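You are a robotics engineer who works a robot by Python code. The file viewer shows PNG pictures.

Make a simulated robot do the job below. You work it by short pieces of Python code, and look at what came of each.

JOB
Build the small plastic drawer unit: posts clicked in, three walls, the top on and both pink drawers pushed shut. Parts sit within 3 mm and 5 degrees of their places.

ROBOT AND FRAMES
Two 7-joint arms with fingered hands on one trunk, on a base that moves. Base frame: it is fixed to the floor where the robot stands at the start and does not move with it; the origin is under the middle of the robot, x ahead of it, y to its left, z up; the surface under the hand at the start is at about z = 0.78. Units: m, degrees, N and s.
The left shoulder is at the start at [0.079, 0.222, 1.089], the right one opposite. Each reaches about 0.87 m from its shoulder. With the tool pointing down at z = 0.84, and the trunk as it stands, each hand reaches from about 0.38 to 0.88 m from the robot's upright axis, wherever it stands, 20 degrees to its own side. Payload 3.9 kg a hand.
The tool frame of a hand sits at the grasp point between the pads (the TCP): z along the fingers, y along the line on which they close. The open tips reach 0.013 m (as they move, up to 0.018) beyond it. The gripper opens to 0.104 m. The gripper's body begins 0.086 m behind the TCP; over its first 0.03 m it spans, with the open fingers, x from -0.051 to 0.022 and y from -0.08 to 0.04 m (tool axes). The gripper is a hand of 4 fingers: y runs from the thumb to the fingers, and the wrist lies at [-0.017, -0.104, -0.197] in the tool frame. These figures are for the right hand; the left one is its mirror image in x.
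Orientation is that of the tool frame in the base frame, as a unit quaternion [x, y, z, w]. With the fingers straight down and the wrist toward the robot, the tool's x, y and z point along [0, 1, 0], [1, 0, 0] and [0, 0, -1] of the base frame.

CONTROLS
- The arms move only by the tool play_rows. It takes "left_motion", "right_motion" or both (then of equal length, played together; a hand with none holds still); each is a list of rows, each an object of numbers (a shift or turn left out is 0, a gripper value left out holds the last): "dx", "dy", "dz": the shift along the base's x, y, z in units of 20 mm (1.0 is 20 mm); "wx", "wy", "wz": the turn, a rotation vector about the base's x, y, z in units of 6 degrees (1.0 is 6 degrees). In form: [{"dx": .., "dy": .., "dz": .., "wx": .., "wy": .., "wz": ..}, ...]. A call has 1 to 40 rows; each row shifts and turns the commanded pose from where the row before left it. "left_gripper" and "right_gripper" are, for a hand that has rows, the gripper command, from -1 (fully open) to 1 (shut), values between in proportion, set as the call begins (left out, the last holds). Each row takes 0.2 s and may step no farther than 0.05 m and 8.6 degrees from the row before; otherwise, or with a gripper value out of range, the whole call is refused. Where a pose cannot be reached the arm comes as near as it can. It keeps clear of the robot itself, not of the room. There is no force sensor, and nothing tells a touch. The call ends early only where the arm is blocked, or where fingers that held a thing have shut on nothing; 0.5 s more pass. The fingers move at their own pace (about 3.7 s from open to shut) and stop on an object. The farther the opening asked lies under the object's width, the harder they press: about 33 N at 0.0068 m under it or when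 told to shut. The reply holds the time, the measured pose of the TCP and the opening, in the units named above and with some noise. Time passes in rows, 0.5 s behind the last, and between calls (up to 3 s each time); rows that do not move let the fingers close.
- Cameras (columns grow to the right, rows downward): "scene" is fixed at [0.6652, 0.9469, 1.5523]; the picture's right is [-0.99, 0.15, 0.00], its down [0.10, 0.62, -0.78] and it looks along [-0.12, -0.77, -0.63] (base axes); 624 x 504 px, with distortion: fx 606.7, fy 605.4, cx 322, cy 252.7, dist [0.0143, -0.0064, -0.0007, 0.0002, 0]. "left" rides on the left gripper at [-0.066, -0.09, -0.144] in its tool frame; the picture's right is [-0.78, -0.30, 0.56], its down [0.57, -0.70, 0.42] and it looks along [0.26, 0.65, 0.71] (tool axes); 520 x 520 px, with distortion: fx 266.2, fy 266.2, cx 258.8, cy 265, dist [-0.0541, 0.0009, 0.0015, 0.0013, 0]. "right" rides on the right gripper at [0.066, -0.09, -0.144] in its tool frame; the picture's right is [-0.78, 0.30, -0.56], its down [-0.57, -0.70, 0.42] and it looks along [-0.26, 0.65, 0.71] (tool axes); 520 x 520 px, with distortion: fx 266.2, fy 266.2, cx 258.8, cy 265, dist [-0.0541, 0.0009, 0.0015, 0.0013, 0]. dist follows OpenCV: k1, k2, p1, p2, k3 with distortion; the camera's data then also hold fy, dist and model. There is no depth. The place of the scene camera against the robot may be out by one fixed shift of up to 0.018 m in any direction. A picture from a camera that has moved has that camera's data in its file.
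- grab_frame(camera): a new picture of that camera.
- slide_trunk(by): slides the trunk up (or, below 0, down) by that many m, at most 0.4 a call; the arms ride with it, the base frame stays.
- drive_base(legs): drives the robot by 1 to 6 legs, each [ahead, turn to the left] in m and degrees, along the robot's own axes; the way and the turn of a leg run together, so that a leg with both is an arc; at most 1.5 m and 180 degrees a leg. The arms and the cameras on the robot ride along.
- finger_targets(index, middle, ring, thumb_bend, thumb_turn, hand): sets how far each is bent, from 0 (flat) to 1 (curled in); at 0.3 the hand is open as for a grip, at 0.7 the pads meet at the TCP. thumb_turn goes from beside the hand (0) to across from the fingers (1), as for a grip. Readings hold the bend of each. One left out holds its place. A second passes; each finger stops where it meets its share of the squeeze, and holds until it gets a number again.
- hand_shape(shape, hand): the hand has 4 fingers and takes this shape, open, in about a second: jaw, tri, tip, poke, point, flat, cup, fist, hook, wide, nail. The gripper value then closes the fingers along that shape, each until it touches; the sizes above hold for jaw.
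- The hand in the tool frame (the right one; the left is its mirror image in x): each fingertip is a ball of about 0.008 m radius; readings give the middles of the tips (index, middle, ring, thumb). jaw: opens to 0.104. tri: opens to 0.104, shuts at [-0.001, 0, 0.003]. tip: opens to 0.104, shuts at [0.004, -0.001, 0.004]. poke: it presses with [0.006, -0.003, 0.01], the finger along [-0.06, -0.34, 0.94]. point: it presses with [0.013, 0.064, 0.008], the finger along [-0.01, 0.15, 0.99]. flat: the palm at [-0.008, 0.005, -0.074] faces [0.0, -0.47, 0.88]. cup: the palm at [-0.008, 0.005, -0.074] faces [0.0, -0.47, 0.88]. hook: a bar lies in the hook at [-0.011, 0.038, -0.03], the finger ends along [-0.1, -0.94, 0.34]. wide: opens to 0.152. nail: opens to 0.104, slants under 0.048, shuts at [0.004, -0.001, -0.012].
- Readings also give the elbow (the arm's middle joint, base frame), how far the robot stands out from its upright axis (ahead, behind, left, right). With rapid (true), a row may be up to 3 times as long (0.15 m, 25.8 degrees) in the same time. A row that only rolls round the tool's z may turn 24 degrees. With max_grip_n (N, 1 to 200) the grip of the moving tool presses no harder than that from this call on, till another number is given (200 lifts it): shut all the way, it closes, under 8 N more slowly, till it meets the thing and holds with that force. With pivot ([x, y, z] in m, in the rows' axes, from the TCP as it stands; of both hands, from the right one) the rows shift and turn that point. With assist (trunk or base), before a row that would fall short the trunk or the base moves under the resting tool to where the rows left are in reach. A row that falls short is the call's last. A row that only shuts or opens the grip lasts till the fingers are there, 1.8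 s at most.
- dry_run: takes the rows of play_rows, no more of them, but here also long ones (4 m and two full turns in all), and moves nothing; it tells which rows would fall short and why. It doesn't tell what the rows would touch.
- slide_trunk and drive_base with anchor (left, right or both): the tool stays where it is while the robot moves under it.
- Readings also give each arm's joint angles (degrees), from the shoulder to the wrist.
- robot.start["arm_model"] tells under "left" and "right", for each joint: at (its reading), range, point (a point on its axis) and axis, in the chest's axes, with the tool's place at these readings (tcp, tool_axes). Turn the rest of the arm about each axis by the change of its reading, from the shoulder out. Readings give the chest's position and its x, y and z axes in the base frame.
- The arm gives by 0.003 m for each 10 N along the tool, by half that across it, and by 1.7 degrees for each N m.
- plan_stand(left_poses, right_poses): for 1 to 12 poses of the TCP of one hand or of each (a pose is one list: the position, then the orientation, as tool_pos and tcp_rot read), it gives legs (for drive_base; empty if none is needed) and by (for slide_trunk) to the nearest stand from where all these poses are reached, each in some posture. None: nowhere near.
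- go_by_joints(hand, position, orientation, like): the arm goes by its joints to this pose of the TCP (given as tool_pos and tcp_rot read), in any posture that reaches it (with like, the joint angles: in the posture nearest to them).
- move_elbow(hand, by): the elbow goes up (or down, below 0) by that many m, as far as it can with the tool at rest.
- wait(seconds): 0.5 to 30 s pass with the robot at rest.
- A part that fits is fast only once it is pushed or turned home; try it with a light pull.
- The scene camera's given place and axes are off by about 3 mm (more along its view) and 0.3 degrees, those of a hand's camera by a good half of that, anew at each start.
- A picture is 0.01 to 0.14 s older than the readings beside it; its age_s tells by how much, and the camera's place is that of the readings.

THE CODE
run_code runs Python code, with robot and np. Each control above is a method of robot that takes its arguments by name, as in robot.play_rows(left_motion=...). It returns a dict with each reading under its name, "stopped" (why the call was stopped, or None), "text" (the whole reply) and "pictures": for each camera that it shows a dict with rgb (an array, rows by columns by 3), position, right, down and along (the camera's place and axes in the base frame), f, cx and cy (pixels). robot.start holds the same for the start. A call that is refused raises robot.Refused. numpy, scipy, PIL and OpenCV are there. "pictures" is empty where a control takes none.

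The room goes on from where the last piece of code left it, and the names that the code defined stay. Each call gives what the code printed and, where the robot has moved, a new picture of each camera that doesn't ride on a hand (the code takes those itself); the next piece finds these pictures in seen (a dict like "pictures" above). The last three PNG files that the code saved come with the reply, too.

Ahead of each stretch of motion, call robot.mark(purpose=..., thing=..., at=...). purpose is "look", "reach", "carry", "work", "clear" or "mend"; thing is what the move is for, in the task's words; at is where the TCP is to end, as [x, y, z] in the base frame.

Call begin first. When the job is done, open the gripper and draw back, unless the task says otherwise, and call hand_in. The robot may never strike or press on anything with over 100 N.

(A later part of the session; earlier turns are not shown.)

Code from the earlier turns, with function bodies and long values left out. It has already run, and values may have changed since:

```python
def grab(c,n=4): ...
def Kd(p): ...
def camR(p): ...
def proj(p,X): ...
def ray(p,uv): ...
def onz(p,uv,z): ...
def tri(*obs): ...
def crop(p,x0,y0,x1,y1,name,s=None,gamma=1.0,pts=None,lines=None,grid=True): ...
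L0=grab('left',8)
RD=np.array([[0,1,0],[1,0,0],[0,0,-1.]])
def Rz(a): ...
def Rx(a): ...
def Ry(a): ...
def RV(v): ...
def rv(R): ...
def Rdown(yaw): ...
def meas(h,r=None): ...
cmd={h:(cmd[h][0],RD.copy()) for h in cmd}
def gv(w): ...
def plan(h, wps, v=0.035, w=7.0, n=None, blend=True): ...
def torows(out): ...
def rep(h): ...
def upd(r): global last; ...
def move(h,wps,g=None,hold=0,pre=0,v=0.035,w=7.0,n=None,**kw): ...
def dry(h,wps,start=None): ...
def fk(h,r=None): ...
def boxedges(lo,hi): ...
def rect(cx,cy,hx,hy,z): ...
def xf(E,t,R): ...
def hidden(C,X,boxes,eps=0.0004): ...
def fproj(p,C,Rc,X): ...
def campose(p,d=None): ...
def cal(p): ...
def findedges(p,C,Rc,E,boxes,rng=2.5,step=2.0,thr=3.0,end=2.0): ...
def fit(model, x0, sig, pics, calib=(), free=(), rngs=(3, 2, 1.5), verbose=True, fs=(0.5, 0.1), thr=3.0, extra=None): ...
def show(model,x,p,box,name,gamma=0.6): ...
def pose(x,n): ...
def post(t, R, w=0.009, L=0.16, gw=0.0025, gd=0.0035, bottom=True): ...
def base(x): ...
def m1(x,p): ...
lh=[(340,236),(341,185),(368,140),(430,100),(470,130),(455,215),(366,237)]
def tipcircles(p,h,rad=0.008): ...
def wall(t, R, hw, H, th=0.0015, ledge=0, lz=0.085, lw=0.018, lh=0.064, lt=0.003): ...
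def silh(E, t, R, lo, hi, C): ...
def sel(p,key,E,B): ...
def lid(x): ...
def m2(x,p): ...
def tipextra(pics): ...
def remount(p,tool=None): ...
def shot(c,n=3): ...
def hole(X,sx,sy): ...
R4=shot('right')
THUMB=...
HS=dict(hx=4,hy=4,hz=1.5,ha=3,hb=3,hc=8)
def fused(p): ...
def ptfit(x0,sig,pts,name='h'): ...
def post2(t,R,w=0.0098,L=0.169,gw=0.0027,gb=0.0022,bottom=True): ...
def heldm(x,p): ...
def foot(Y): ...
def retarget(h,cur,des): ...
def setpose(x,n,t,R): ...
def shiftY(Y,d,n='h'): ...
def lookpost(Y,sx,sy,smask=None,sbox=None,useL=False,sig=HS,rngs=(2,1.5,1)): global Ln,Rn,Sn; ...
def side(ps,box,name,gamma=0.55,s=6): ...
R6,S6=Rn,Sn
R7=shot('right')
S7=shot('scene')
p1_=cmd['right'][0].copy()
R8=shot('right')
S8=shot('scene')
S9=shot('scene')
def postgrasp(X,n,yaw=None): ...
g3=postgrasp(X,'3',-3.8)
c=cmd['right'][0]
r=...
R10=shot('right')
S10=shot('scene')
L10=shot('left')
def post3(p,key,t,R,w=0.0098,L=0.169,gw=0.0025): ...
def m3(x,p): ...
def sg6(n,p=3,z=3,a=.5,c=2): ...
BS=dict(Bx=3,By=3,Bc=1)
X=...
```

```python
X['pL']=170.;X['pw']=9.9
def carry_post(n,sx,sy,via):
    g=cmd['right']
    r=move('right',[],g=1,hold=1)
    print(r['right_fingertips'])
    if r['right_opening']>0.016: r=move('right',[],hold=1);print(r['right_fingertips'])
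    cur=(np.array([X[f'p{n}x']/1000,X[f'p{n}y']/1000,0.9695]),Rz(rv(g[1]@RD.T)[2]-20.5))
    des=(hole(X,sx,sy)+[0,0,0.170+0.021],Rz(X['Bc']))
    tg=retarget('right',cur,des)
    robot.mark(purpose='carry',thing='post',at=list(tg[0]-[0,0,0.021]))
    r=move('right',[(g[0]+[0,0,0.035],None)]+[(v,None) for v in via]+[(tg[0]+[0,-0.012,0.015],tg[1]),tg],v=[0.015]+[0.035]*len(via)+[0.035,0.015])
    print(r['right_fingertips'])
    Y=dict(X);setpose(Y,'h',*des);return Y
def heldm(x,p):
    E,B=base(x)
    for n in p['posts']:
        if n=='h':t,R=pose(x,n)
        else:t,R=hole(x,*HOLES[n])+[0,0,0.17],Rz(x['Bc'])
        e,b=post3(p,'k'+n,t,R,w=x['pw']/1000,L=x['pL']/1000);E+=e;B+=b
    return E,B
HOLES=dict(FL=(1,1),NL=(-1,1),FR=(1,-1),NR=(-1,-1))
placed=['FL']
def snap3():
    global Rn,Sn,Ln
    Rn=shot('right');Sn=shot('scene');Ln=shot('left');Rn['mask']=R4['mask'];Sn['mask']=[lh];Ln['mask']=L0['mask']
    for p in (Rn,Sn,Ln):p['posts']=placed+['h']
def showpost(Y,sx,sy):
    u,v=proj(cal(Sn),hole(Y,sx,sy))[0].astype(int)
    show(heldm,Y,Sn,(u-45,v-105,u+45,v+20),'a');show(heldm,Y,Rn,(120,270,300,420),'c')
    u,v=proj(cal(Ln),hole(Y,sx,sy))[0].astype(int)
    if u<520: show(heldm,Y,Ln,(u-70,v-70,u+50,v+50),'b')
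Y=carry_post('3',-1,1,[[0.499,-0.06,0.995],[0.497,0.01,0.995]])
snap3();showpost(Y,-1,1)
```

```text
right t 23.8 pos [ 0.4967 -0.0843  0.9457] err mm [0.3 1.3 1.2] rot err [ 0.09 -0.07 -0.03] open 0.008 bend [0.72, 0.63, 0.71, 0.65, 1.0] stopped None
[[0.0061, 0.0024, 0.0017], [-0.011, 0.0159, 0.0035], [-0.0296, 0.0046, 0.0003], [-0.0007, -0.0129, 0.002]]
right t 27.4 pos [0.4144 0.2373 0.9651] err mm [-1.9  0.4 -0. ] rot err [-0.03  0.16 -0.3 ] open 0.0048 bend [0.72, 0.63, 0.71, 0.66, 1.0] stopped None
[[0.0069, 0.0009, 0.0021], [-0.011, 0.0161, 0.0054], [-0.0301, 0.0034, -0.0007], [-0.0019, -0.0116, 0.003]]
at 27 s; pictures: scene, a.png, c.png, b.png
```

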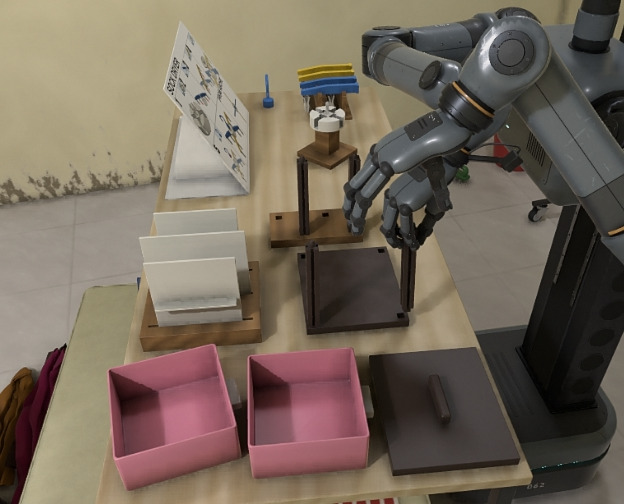

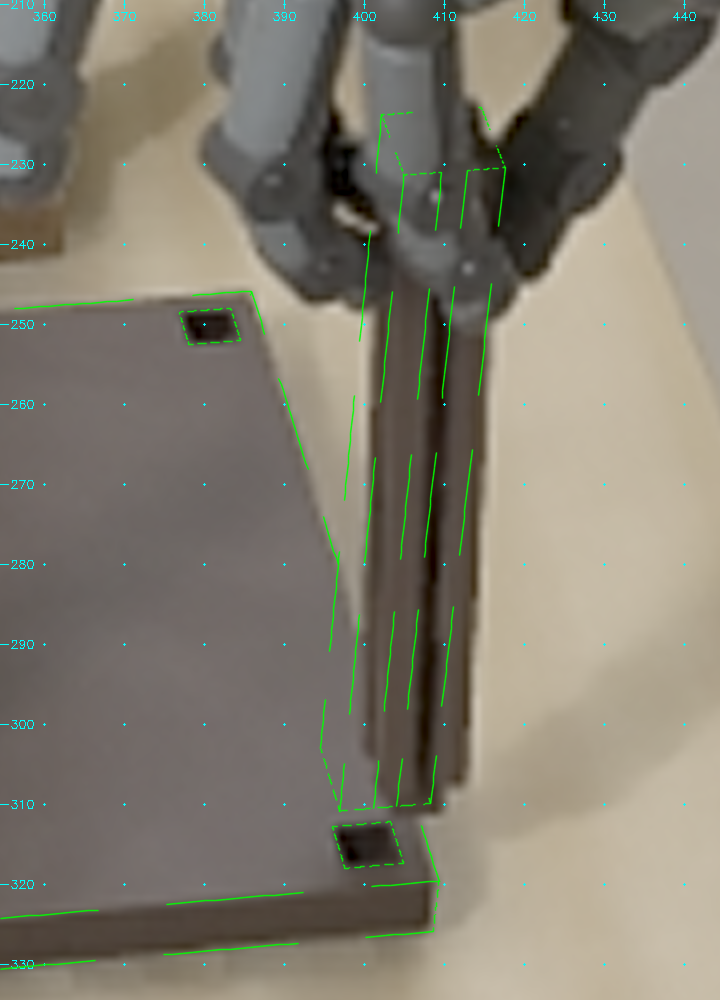

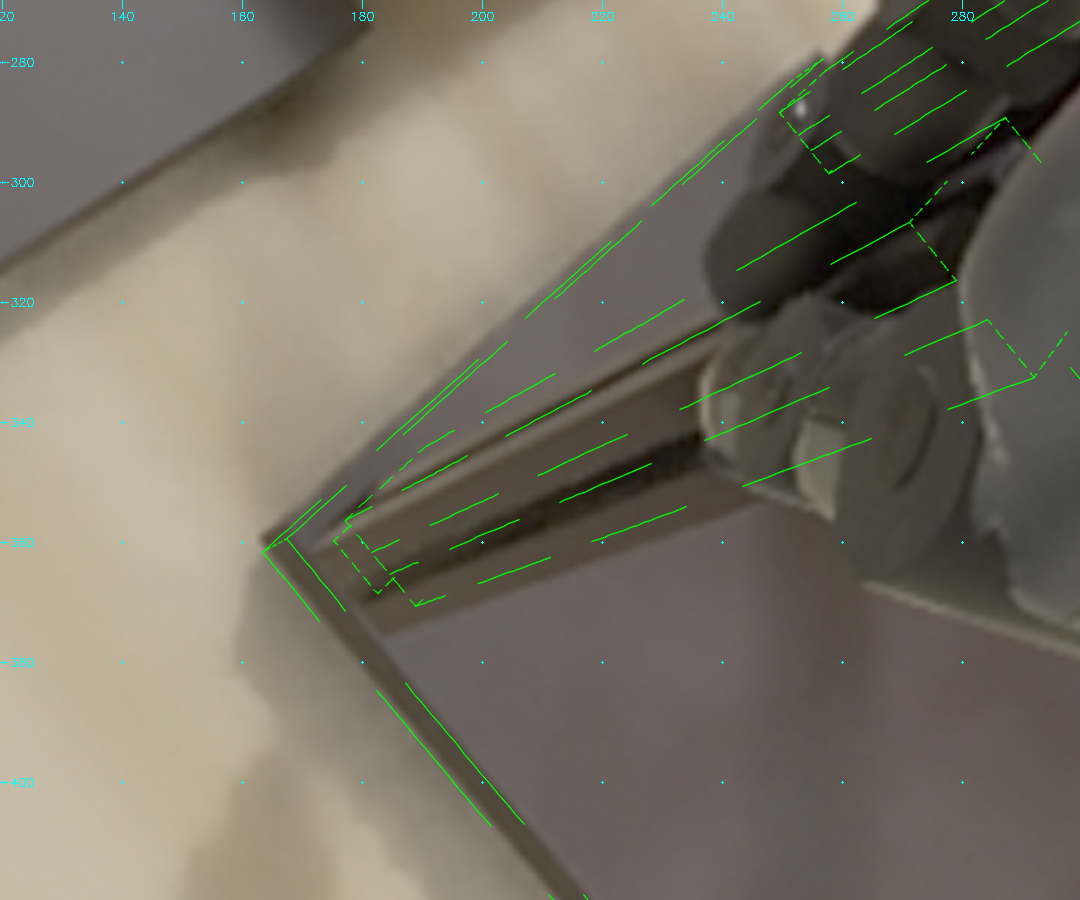

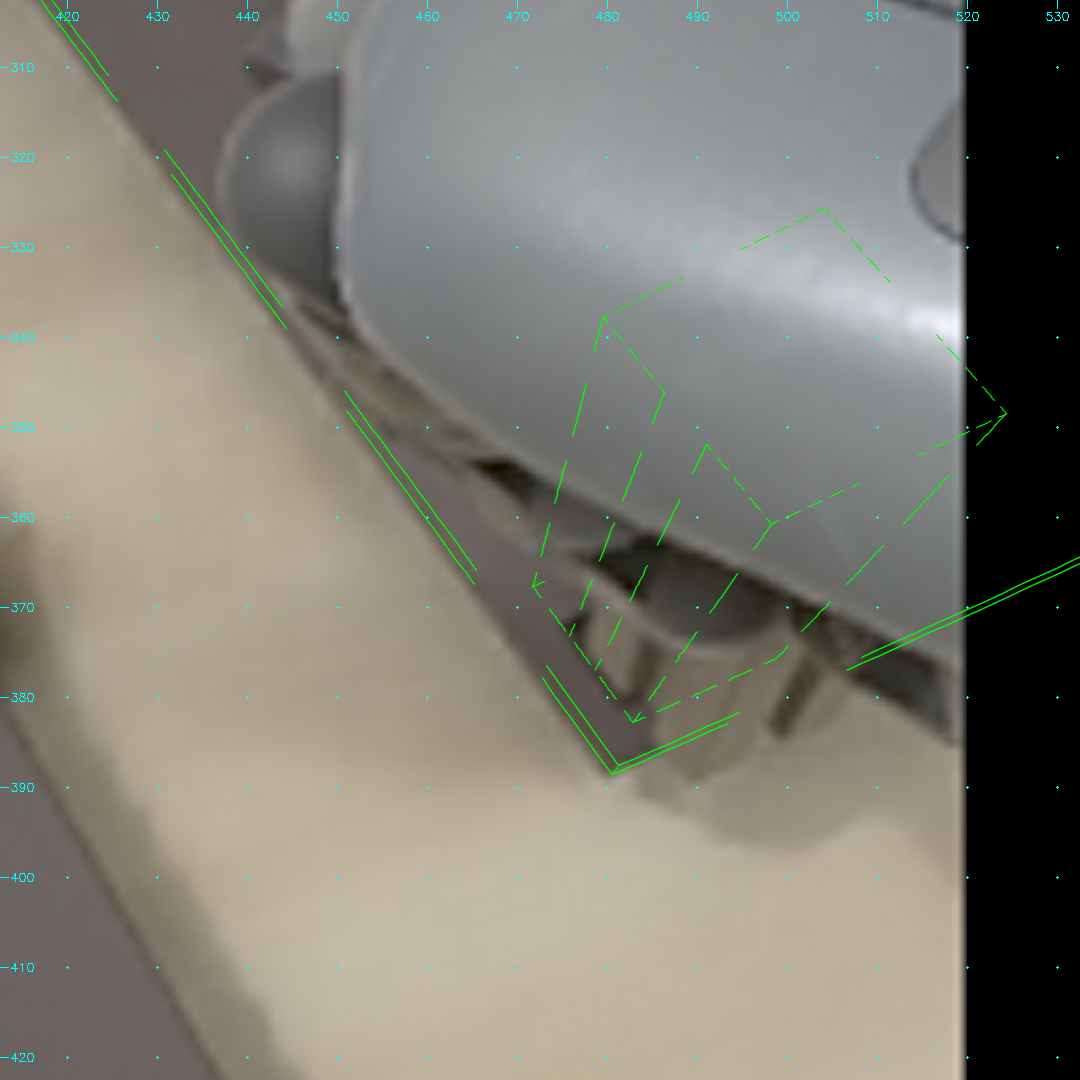

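```python
def fixed(x,p):
    E,B=base(x)
    e,b=lid(x);E+=e;B+=b
    for n in p['posts']:
        if n=='h':B+=post(*pose(x,n),w=0.014,L=0.185)[1]
        else:
            e,b=post3(p,'k'+n,hole(x,*HOLES[n])+[0,0,0.17],Rz(x['Bc']),w=x['pw']/1000,L=x['pL']/1000);E+=e;B+=b
    return E,B
HAND=[THUMB,[(234,300),(260,250),(320,200),(300,262),(270,296),(255,322),(234,324)]]
Rn['mask']=HAND
Sn['mask']=[lh,[(378,170),(440,170),(440,240),(418,254),(380,250)]]
Ln['mask']=L0['mask']+[[(430,330),(480,368),(490,377),(505,376),(520,388),(520,0),(330,0),(330,200)]]
w=.0099;L=.17
PT=[(Rn,(-w,-w,-L),(183.7,375.8)),(Rn,(-w,w,-L),(172,362)),(Sn,(-w,w,-L),(412.7,307.5)),(Sn,(w,w,-L),(401.8,308)),(Ln,(-w,w,-L),(489.5,389.5)),(Ln,(w,w,-L),(477.5,375)),(Rn,(-w,w,0),(275,308))]
Y1=ptfit(Y,HS,PT)
fit(fixed,Y1,{},[Rn],free=[Rn],rngs=(4,2,1.2),fs=(1.5,0.2))
Y1=ptfit(Y,HS,PT)
Y1=fit(heldm,Y1,HS,[Rn,Sn,Ln],free=[Rn],rngs=(2,1.5,1),fs=(1.5,0.2))
print(foot(Y1)-hole(Y1,-1,1))
showpost(Y1,-1,1)
```

```text
{'hx': np.float64(417.8), 'hy': np.float64(230.92), 'hz': np.float64(993.07), 'ha': np.float64(0.4), 'hb': np.float64(2.59), 'hc': np.float64(-2.67)} [ 0.4  1.1 -0.   0.1  0.9  0.2  0.4  1.  -0.6  0.  -0.1 -1.  -0.  -0. ]

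n,med [(320, 0.18)]
  d [0.99 2.7  1.74 0.09 0.03 0.11]
{'hx': np.float64(418.37), 'hy': np.float64(228.51), 'hz': np.float64(991.19), 'ha': np.float64(0.68), 'hb': np.float64(2.69), 'hc': np.float64(0.06)} [ 0.2 -0.3 -0.9 -0.7  0.6  0.1  0.3  1.3  1.  -0.5  0.7 -1.1 -0.  -0. ]
hx=419.20(0.35) hy=227.29(0.41) hz=990.79(0.71) ha=0.93(0.14) hb=2.96(0.15) hc=-1.69(0.48)
n,med [(309, 0.12), (518, 0.25), (39, 0.33)]
  d [0.51 2.23 1.21 0.09 0.02 0.22]
[-0.0088 -0.0023  0.0219]
at 27 s; pictures: a.png, c.png, b.png
```

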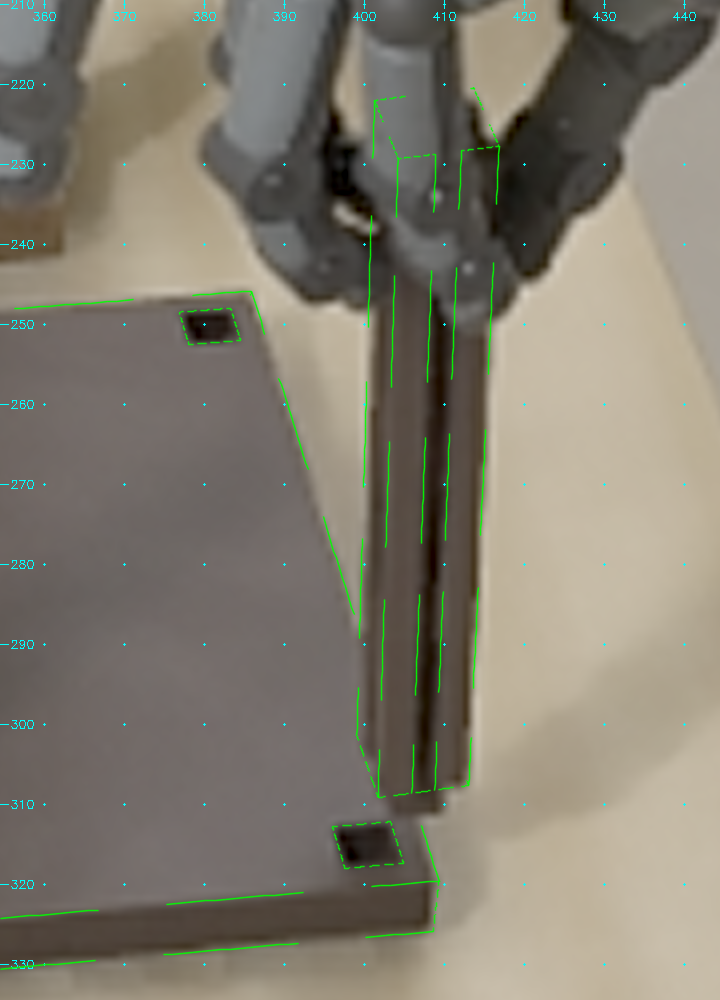

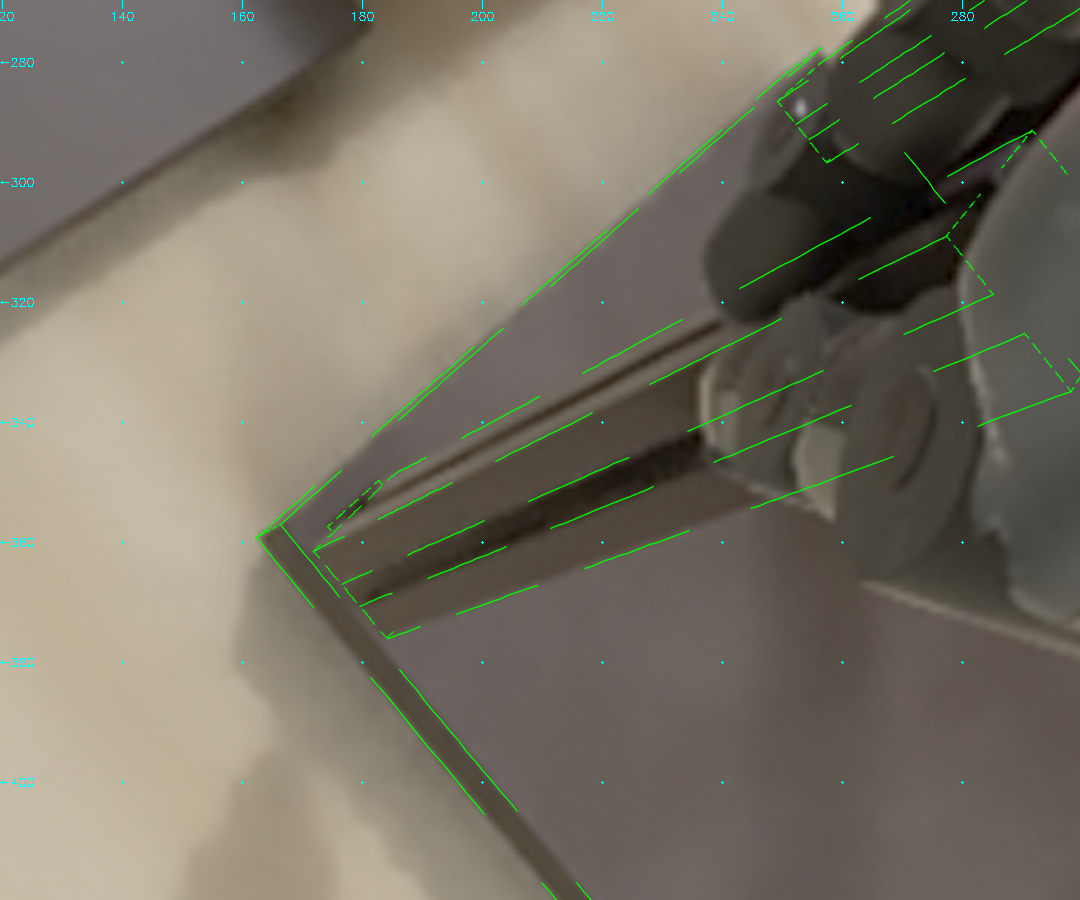

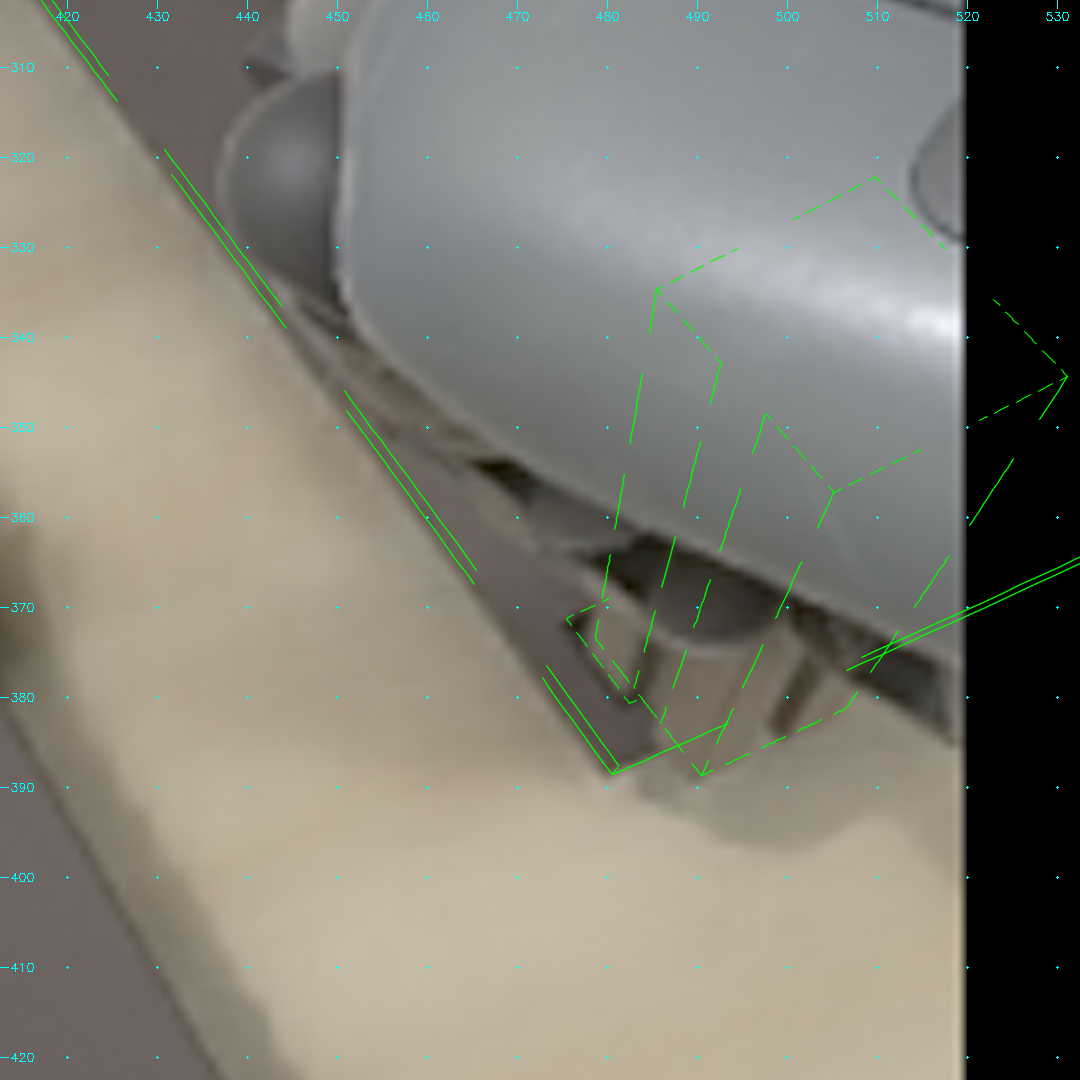

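```python
def align(Y,sx,sy,hgt=0.015):
    des=(hole(Y,sx,sy)+[0,0,0.17+hgt],Rz(Y['Bc']))
    tg=retarget('right',pose(Y,'h'),des)
    r=move('right',[tg],w=2,v=0.005);print(r['right_fingertips'])
    Y=dict(Y);setpose(Y,'h',*des);return Y
def remeasure(Y,sx,sy,useL=False):
    old=(Rn,Sn,Ln);snap3()
    for a,b in zip(old,(Rn,Sn,Ln)):b['mask']=a['mask']
    Rn['d']=old[0]['d'].copy()
    Y=fit(heldm,Y,dict(hx=1,hy=1,hz=.7,ha=.5,hb=.5,hc=1),[Rn,Sn]+([Ln] if useL else []),free=[Rn],rngs=(2,1.5,1),fs=(1.5,0.2))
    print('foot-hole',np.round((foot(Y)-hole(Y,sx,sy))*1000,1));showpost(Y,sx,sy);return Y
Y=align(Y1,-1,1)
Y=remeasure(Y,-1,1)
```

```text
right t 28.5 pos [0.4172 0.242  0.9575] err mm [-0.5  0.5 -0.6] rot err [ 0.02  0.1  -0.15] open 0.0047 bend [0.72, 0.63, 0.71, 0.66, 1.0] stopped None
[[0.0075, 0.0022, 0.0035], [-0.011, 0.0161, 0.0054], [-0.0301, 0.0034, -0.0007], [-0.0019, -0.0116, 0.003]]
hx=420.12(0.32) hy=232.06(0.43) hz=983.52(0.45) ha=-0.46(0.13) hb=0.18(0.14) hc=-4.09(0.51)
n,med [(298, 0.12), (515, 0.25)]
  d [0.97 2.34 0.84 0.09 0.02 0.11]
foot-hole [ 0.4 -1.6 14.4]
at 28 s; pictures: scene, a.png, c.png, b.png
```

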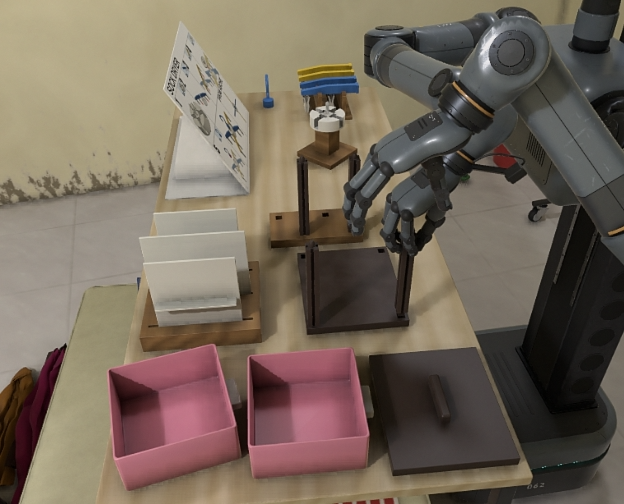

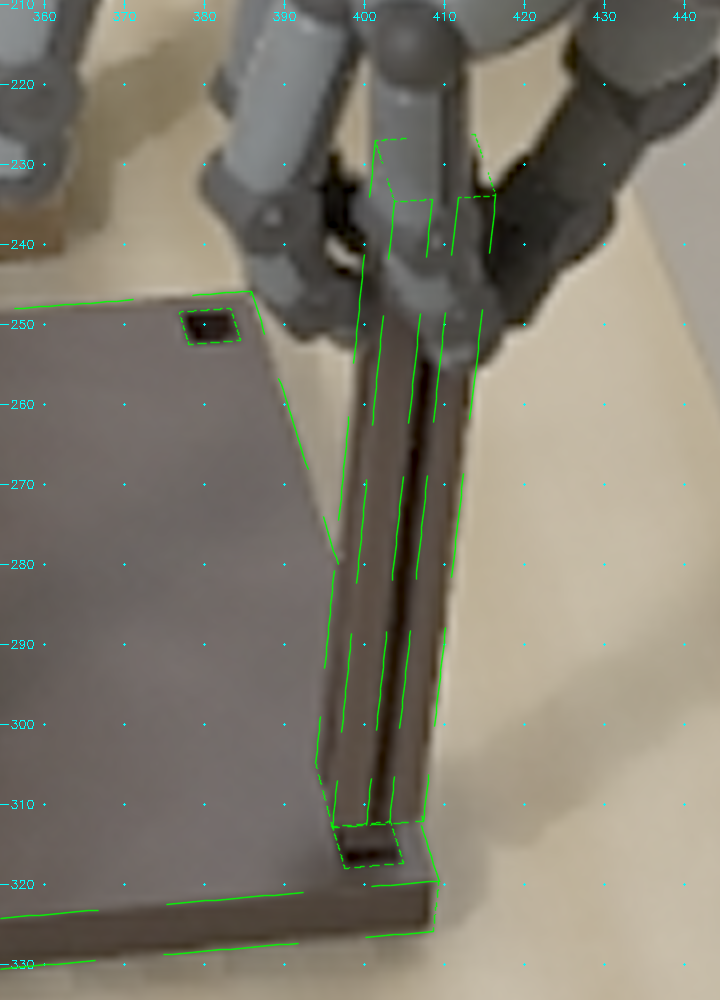

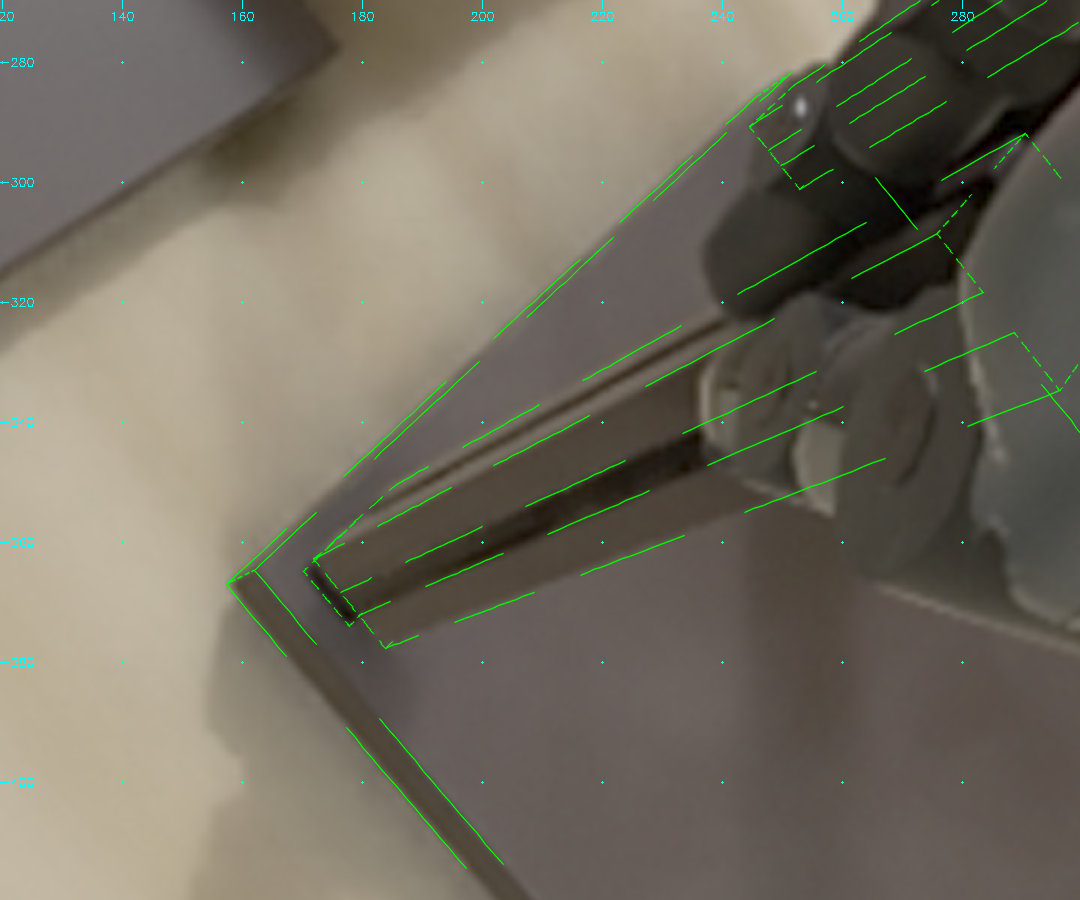

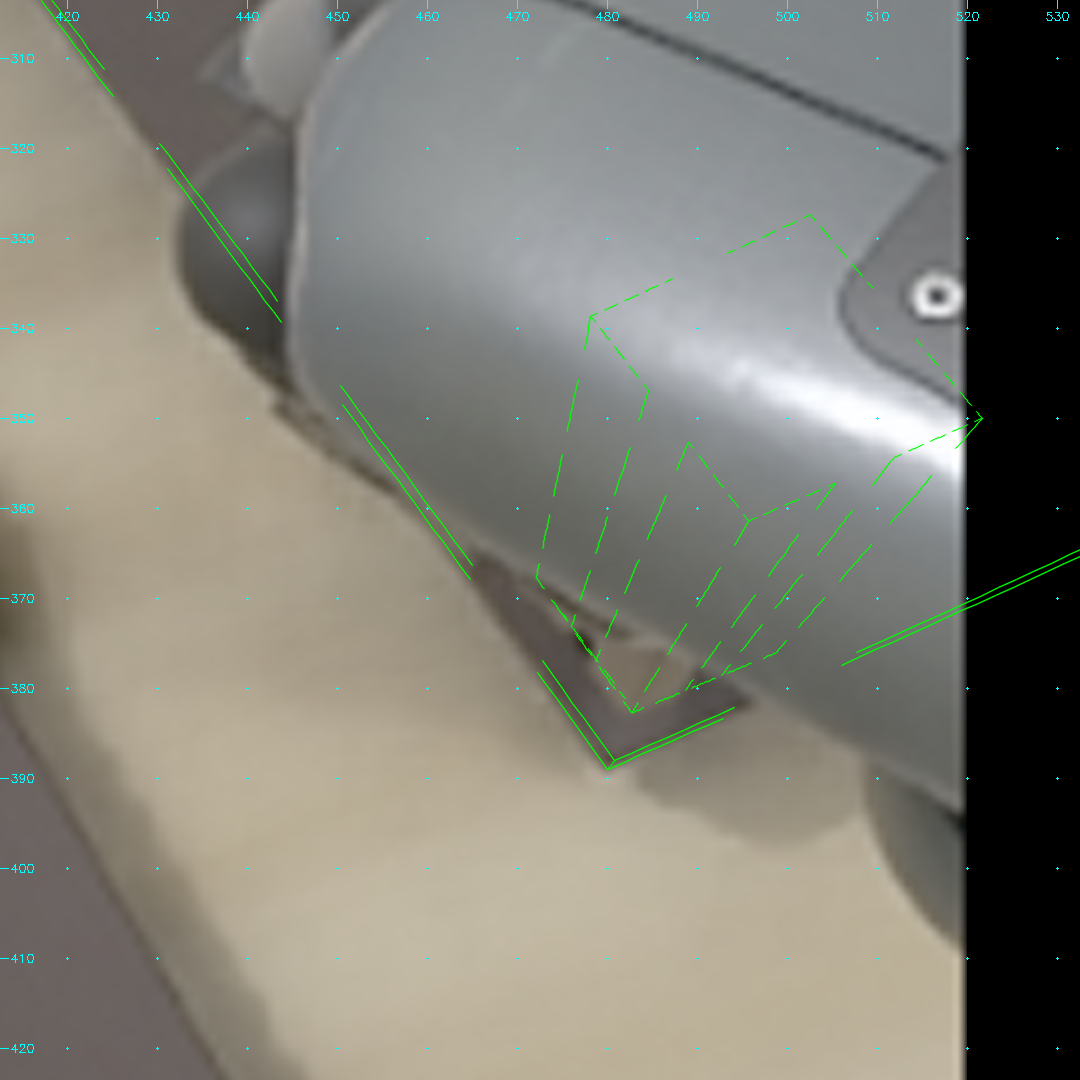

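```python
def zerr(h='right'): return (fk(h)[0][2]-cmd[h][0][2])*1000
def insert(Y,sx,sy,k=0.8,over=0.0105):
    global pressed
    e=hole(Y,sx,sy)-foot(Y);c=cmd['right'][0]+np.r_[e[:2]*k,0];z0=zerr()
    robot.mark(purpose='work',thing='post',at=list(c+[0,0,e[2]]))
    r=move('right',[(c+[0,0,-0.0015],None),(c+[0,0,e[2]+0.004],None)],v=0.004)
    print(r['right_fingertips'],'load mm',zerr()-z0)
    A=shot('right');SA=shot('scene')
    if zerr()-z0<1.8:
        r=move('right',[(c+[0,0,e[2]-over],None)],v=0.005);print(r['right_fingertips'],'load mm',zerr()-z0)
    B=shot('right');SB=shot('scene');pressed=(c+[0,0,e[2]-over],(zerr()-z0)/1000)
    u,v=proj(cal(SA),hole(Y,sx,sy))[0].astype(int)
    side([A,B],(140,290,300,390),'a',s=7);side([SA,SB],(u-20,v-95,u+25,v+15),'b',s=10)
    return B,SB
RB,SB=insert(Y,-1,1)
```

```text
right t 29.5 pos [0.4148 0.2437 0.9484] err mm [-2.6  0.9  0.7] rot err [ 0.02  0.1  -0.15] open 0.0047 bend [0.72, 0.63, 0.71, 0.66, 1.0] stopped None
[[0.007, 0.0013, 0.0018], [-0.011, 0.0161, 0.0054], [-0.0301, 0.0034, -0.0007], [0.0003, -0.0123, 0.0013]] load mm 0.8716526411457481
right t 30.7 pos [0.4163 0.2431 0.9416] err mm [-1.1  0.3  8.4] rot err [ 0.36 -0.01 -0.23] open 0.0053 bend [0.72, 0.64, 0.71, 0.66, 1.0] stopped None
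[[0.0069, 0.001, 0.0017], [-0.0108, 0.0161, 0.004], [-0.0301, 0.0034, -0.0007], [0.0003, -0.0123, 0.0013]] load mm 9.213681587047716
at 31 s; pictures: scene, a.png, b.png
```

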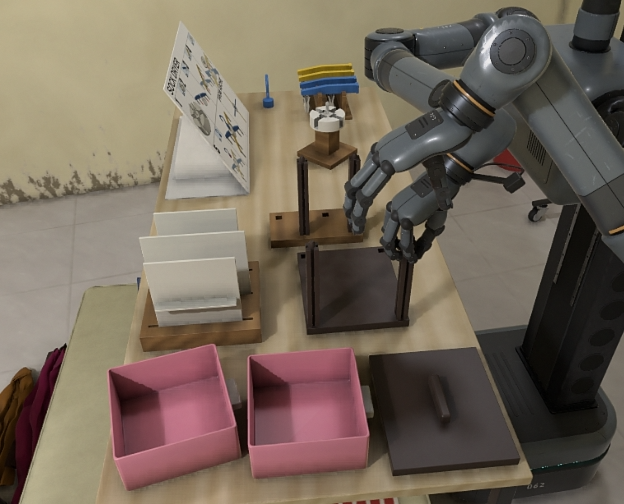

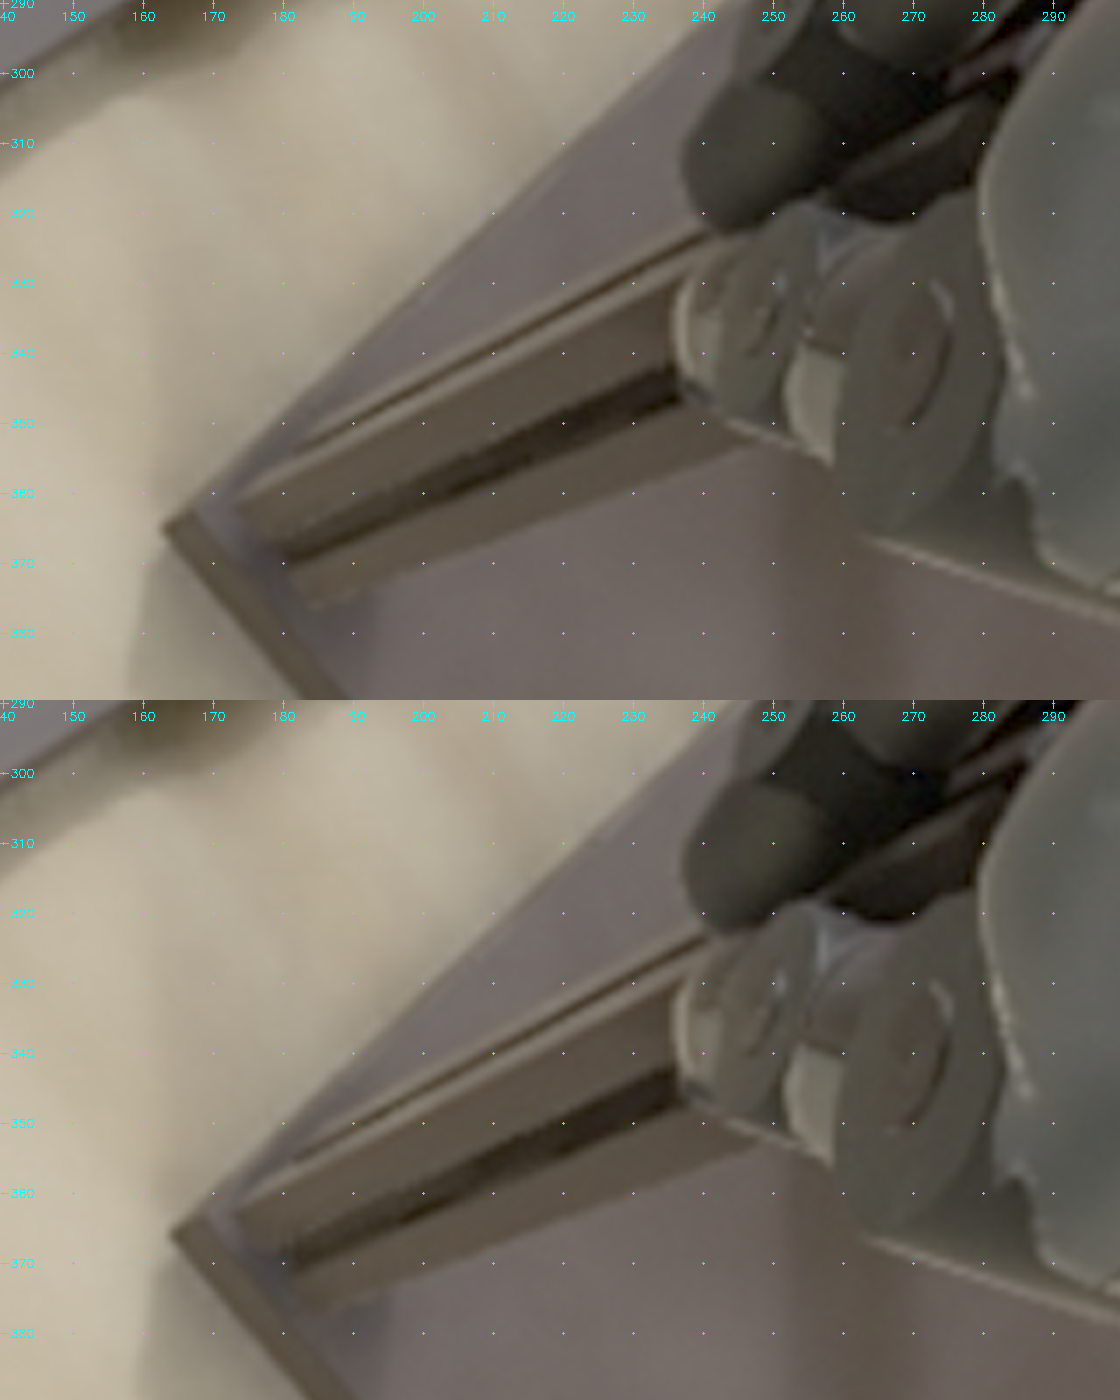

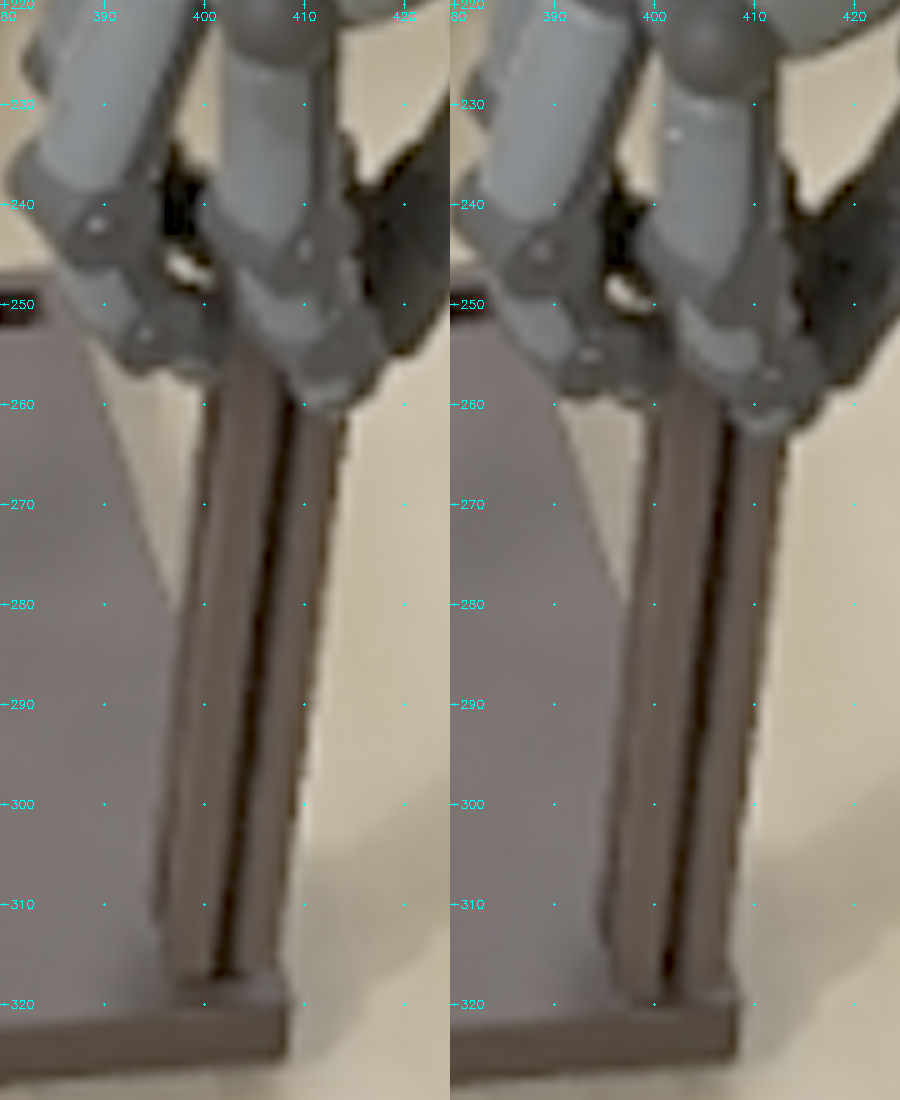

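```python
def pull(Y,sx,sy,RB,SB):
    c,l=pressed
    r=move('right',[(c+[0,0,l+0.0045],None)],v=0.006)
    A=shot('right');SA=shot('scene')
    u,v=proj(cal(SA),hole(Y,sx,sy))[0].astype(int)
    side([RB,A],(140,290,300,390),'a',s=7);side([SB,SA],(u-20,v-95,u+25,v+15),'b',s=10)
    for p in (SB,SA):
        p['posts']=placed+['h'];p['mask']=Sn['mask'];Z=dict(Y,Ba=0,Bb=0)
    return A,SA
RA,SA=pull(Y,-1,1,RB,SB)
```

```text
right t 32.0 pos [0.4182 0.2441 0.9468] err mm [ 0.8  1.3 -0.1] rot err [-0.1   0.33 -0.09] open 0.0042 bend [0.71, 0.64, 0.71, 0.66, 1.0] stopped None
at 32 s; pictures: scene, a.png, b.png
```

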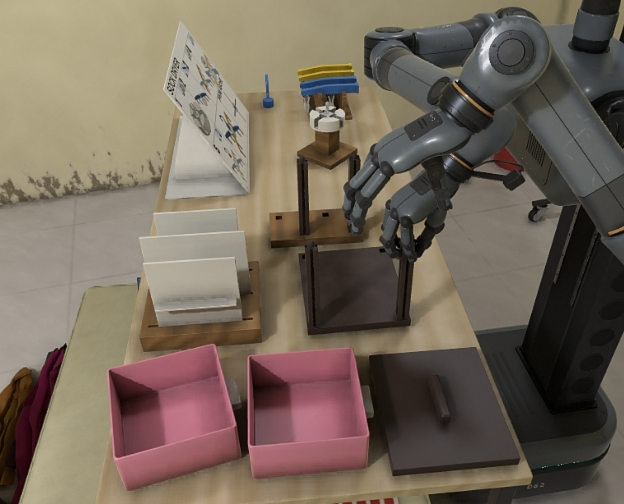

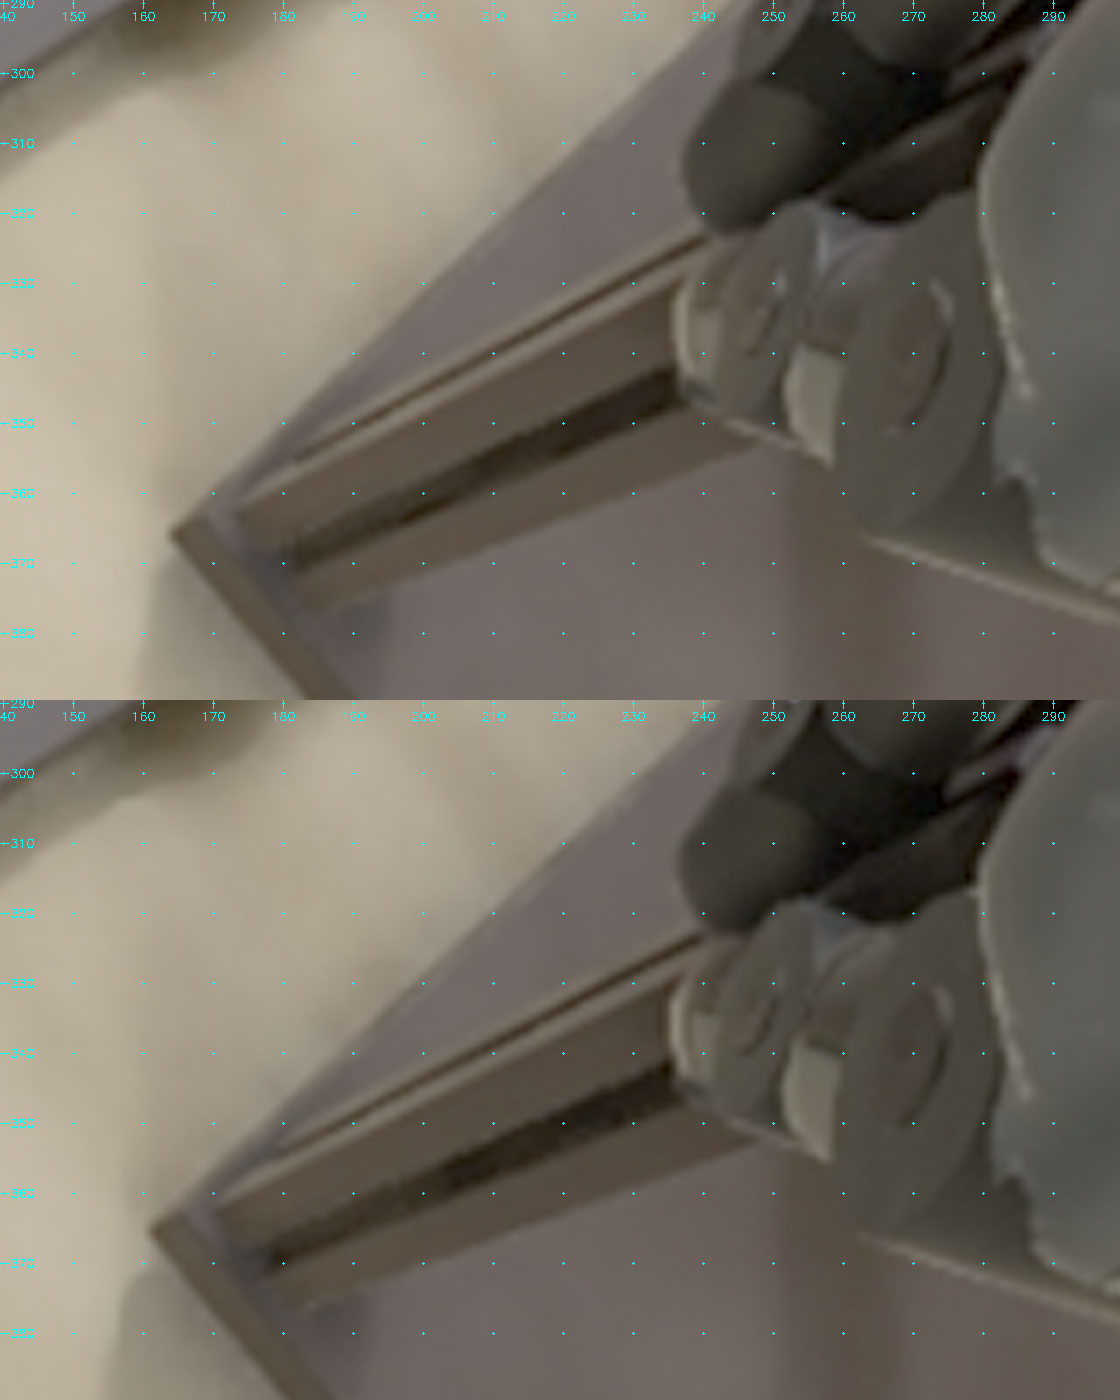

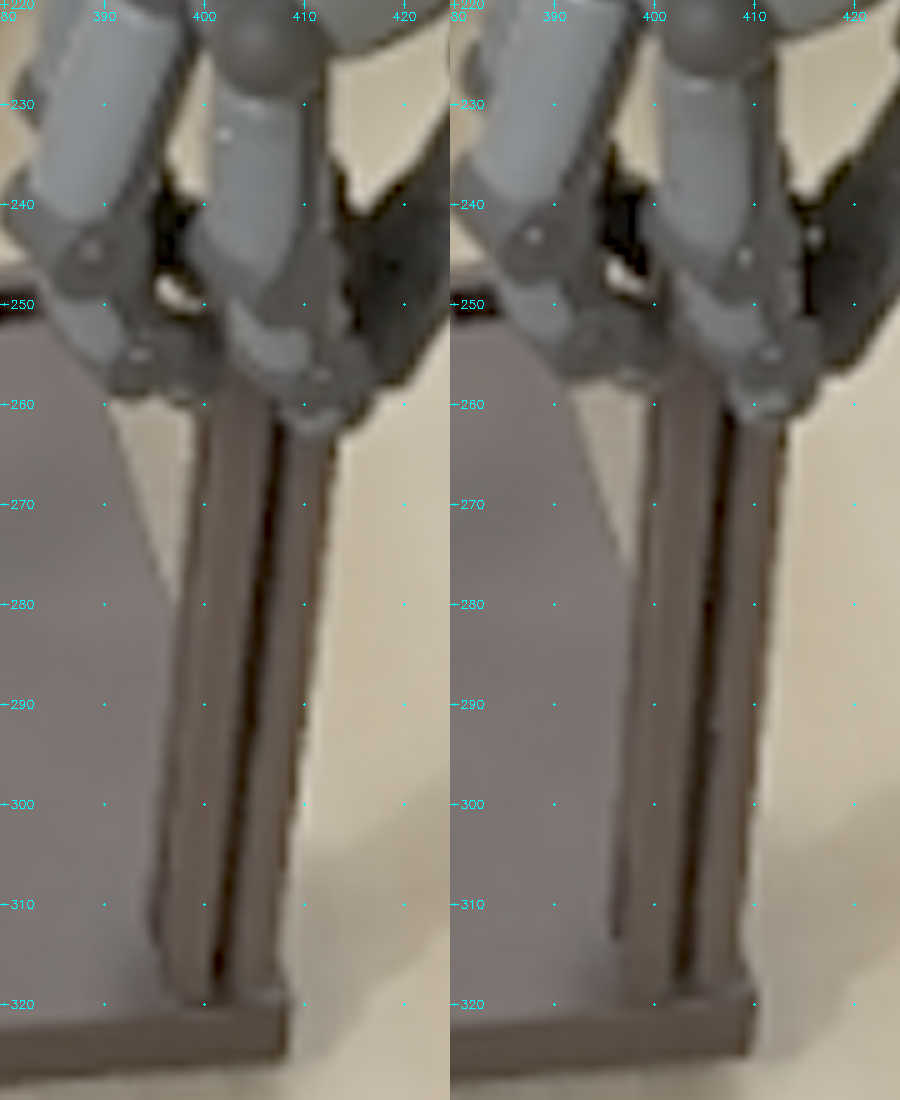

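```python
def release_and_go(gn,thing):
    c=cmd['right'][0]
    r=move('right',[(c-[0,0,0.0055],None)],n=1)
    robot.mark(purpose='clear',thing='post',at=[c[0],c[1],1.0])
    r=move('right',[],g=gv(0.046),hold=1)
    robot.mark(purpose='reach',thing=thing,at=list(gn[0]))
    d=gn[0]-c;d[2]=0;d/=np.linalg.norm(d)
    r=move('right',[([c[0],c[1],1.0],None),(np.r_[c[:2],1.015]+d*0.025,None),(np.r_[gn[0][:2],1.015]-d*0.02,gn[1]),(np.r_[gn[0][:2],1.0],gn[1]),gn],v=[0.02,0.03,0.04,0.02,0.015])
placed=['FL','NL']
g2=postgrasp(X,'2',-4.0)
release_and_go(g2,'third post')
def survey(new,rack):
    global X,Rs,Ss,Ls
    Rs=shot('right');Ss=shot('scene');Ls=shot('left')
    Rs['mask']=R10['mask'];Ss['mask']=[lh];Ls['mask']=L0['mask']
    for p in (Rs,Ss,Ls):p['posts']=list(placed)
    X=fit(heldm,X,BS,[Rs,Ss,Ls],rngs=(4,2.5,1.5))
    for n in placed:setpose(X,n,hole(X,*HOLES[n])+[0,0,0.170],Rz(X['Bc']))
    Rs['posts']=placed+rack;Ss['posts']=placed+rack
    sg=dict(BS)
    for n in placed:sg.update(sg6(n))
    for n in rack:sg.update(sg6(n,z=.5))
    X=fit(m3,X,sg,[Rs,Ss,Ls],free=[Rs,Ls],rngs=(2,1.2),fs=(0.8,0.1))
    for n in placed:print(n,np.round((pose(X,n)[0]-hole(X,*HOLES[n]))*1000,1))
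    show(m3,X,Rs,(0,0,400,450),'a');show(m3,X,Ls,(350,150,520,400),'b');show(m3,X,Ss,(270,130,430,345),'c')
survey('NL',['p2','p4'])
```

```text
right t 32.6 pos [0.4161 0.2458 0.9435] err mm [-1.3  3.   2.1] rot err [ 0.08  0.19 -0.08] open 0.0042 bend [0.71, 0.64, 0.71, 0.66, 1.0] stopped None
right t 34.2 pos [0.4176 0.2444 0.9422] err mm [0.2 1.6 0.8] rot err [-0.08  0.17 -0.15] open 0.046 bend [0.52, 0.52, 0.52, 0.53, 1.0] stopped None
right t 38.0 pos [ 0.5475 -0.0264  0.9458] err mm [-3.2  1.9  1.3] rot err [ 0.16  0.02 -0.08] open 0.0459 bend [0.52, 0.52, 0.52, 0.53, 1.0] stopped None
Bx=490.01(0.05) By=140.52(0.04) Bc=-3.27(0.03)
n,med [(305, 0.33), (602, 0.31), (360, 0.22)]
Bx=489.87(0.11) By=139.75(0.14) Bc=-3.32(0.06) p2x=552.91(0.17) p2y=-34.17(0.27) p2z=969.42(0.36) p2a=0.15(0.09) p2b=-0.13(0.09) p2c=-4.22(0.36) p4x=452.97(0.25) p4y=-28.38(0.25) p4z=969.34(0.35) p4a=0.10(0.11) p4b=-0.19(0.07) p4c=-3.50(0.16) FLx=571.66(0.15) FLy=226.56(0.27) FLz=969.32(0.30) FLa=-0.05(0.09) FLb=0.01(0.07) FLc=-5.08(0.27) NLx=418.66(0.17) NLy=235.78(0.31) NLz=968.05(0.65) NLa=-0.12(0.14) NLb=-0.05(0.08) NLc=-5.97(0.47)
n,med [(683, 0.19), (787, 0.21), (345, 0.17)]
  d [-0.02  0.68  0.53  0.07 -0.02  0.06]
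  d [ 0.19 -0.88  0.02  0.05 -0.05 -0.01]
FL [ -0.1  -0.2 170.2]
NL [  0.    0.1 168.9]
at 38 s; pictures: scene, a.png, b.png, c.png
```

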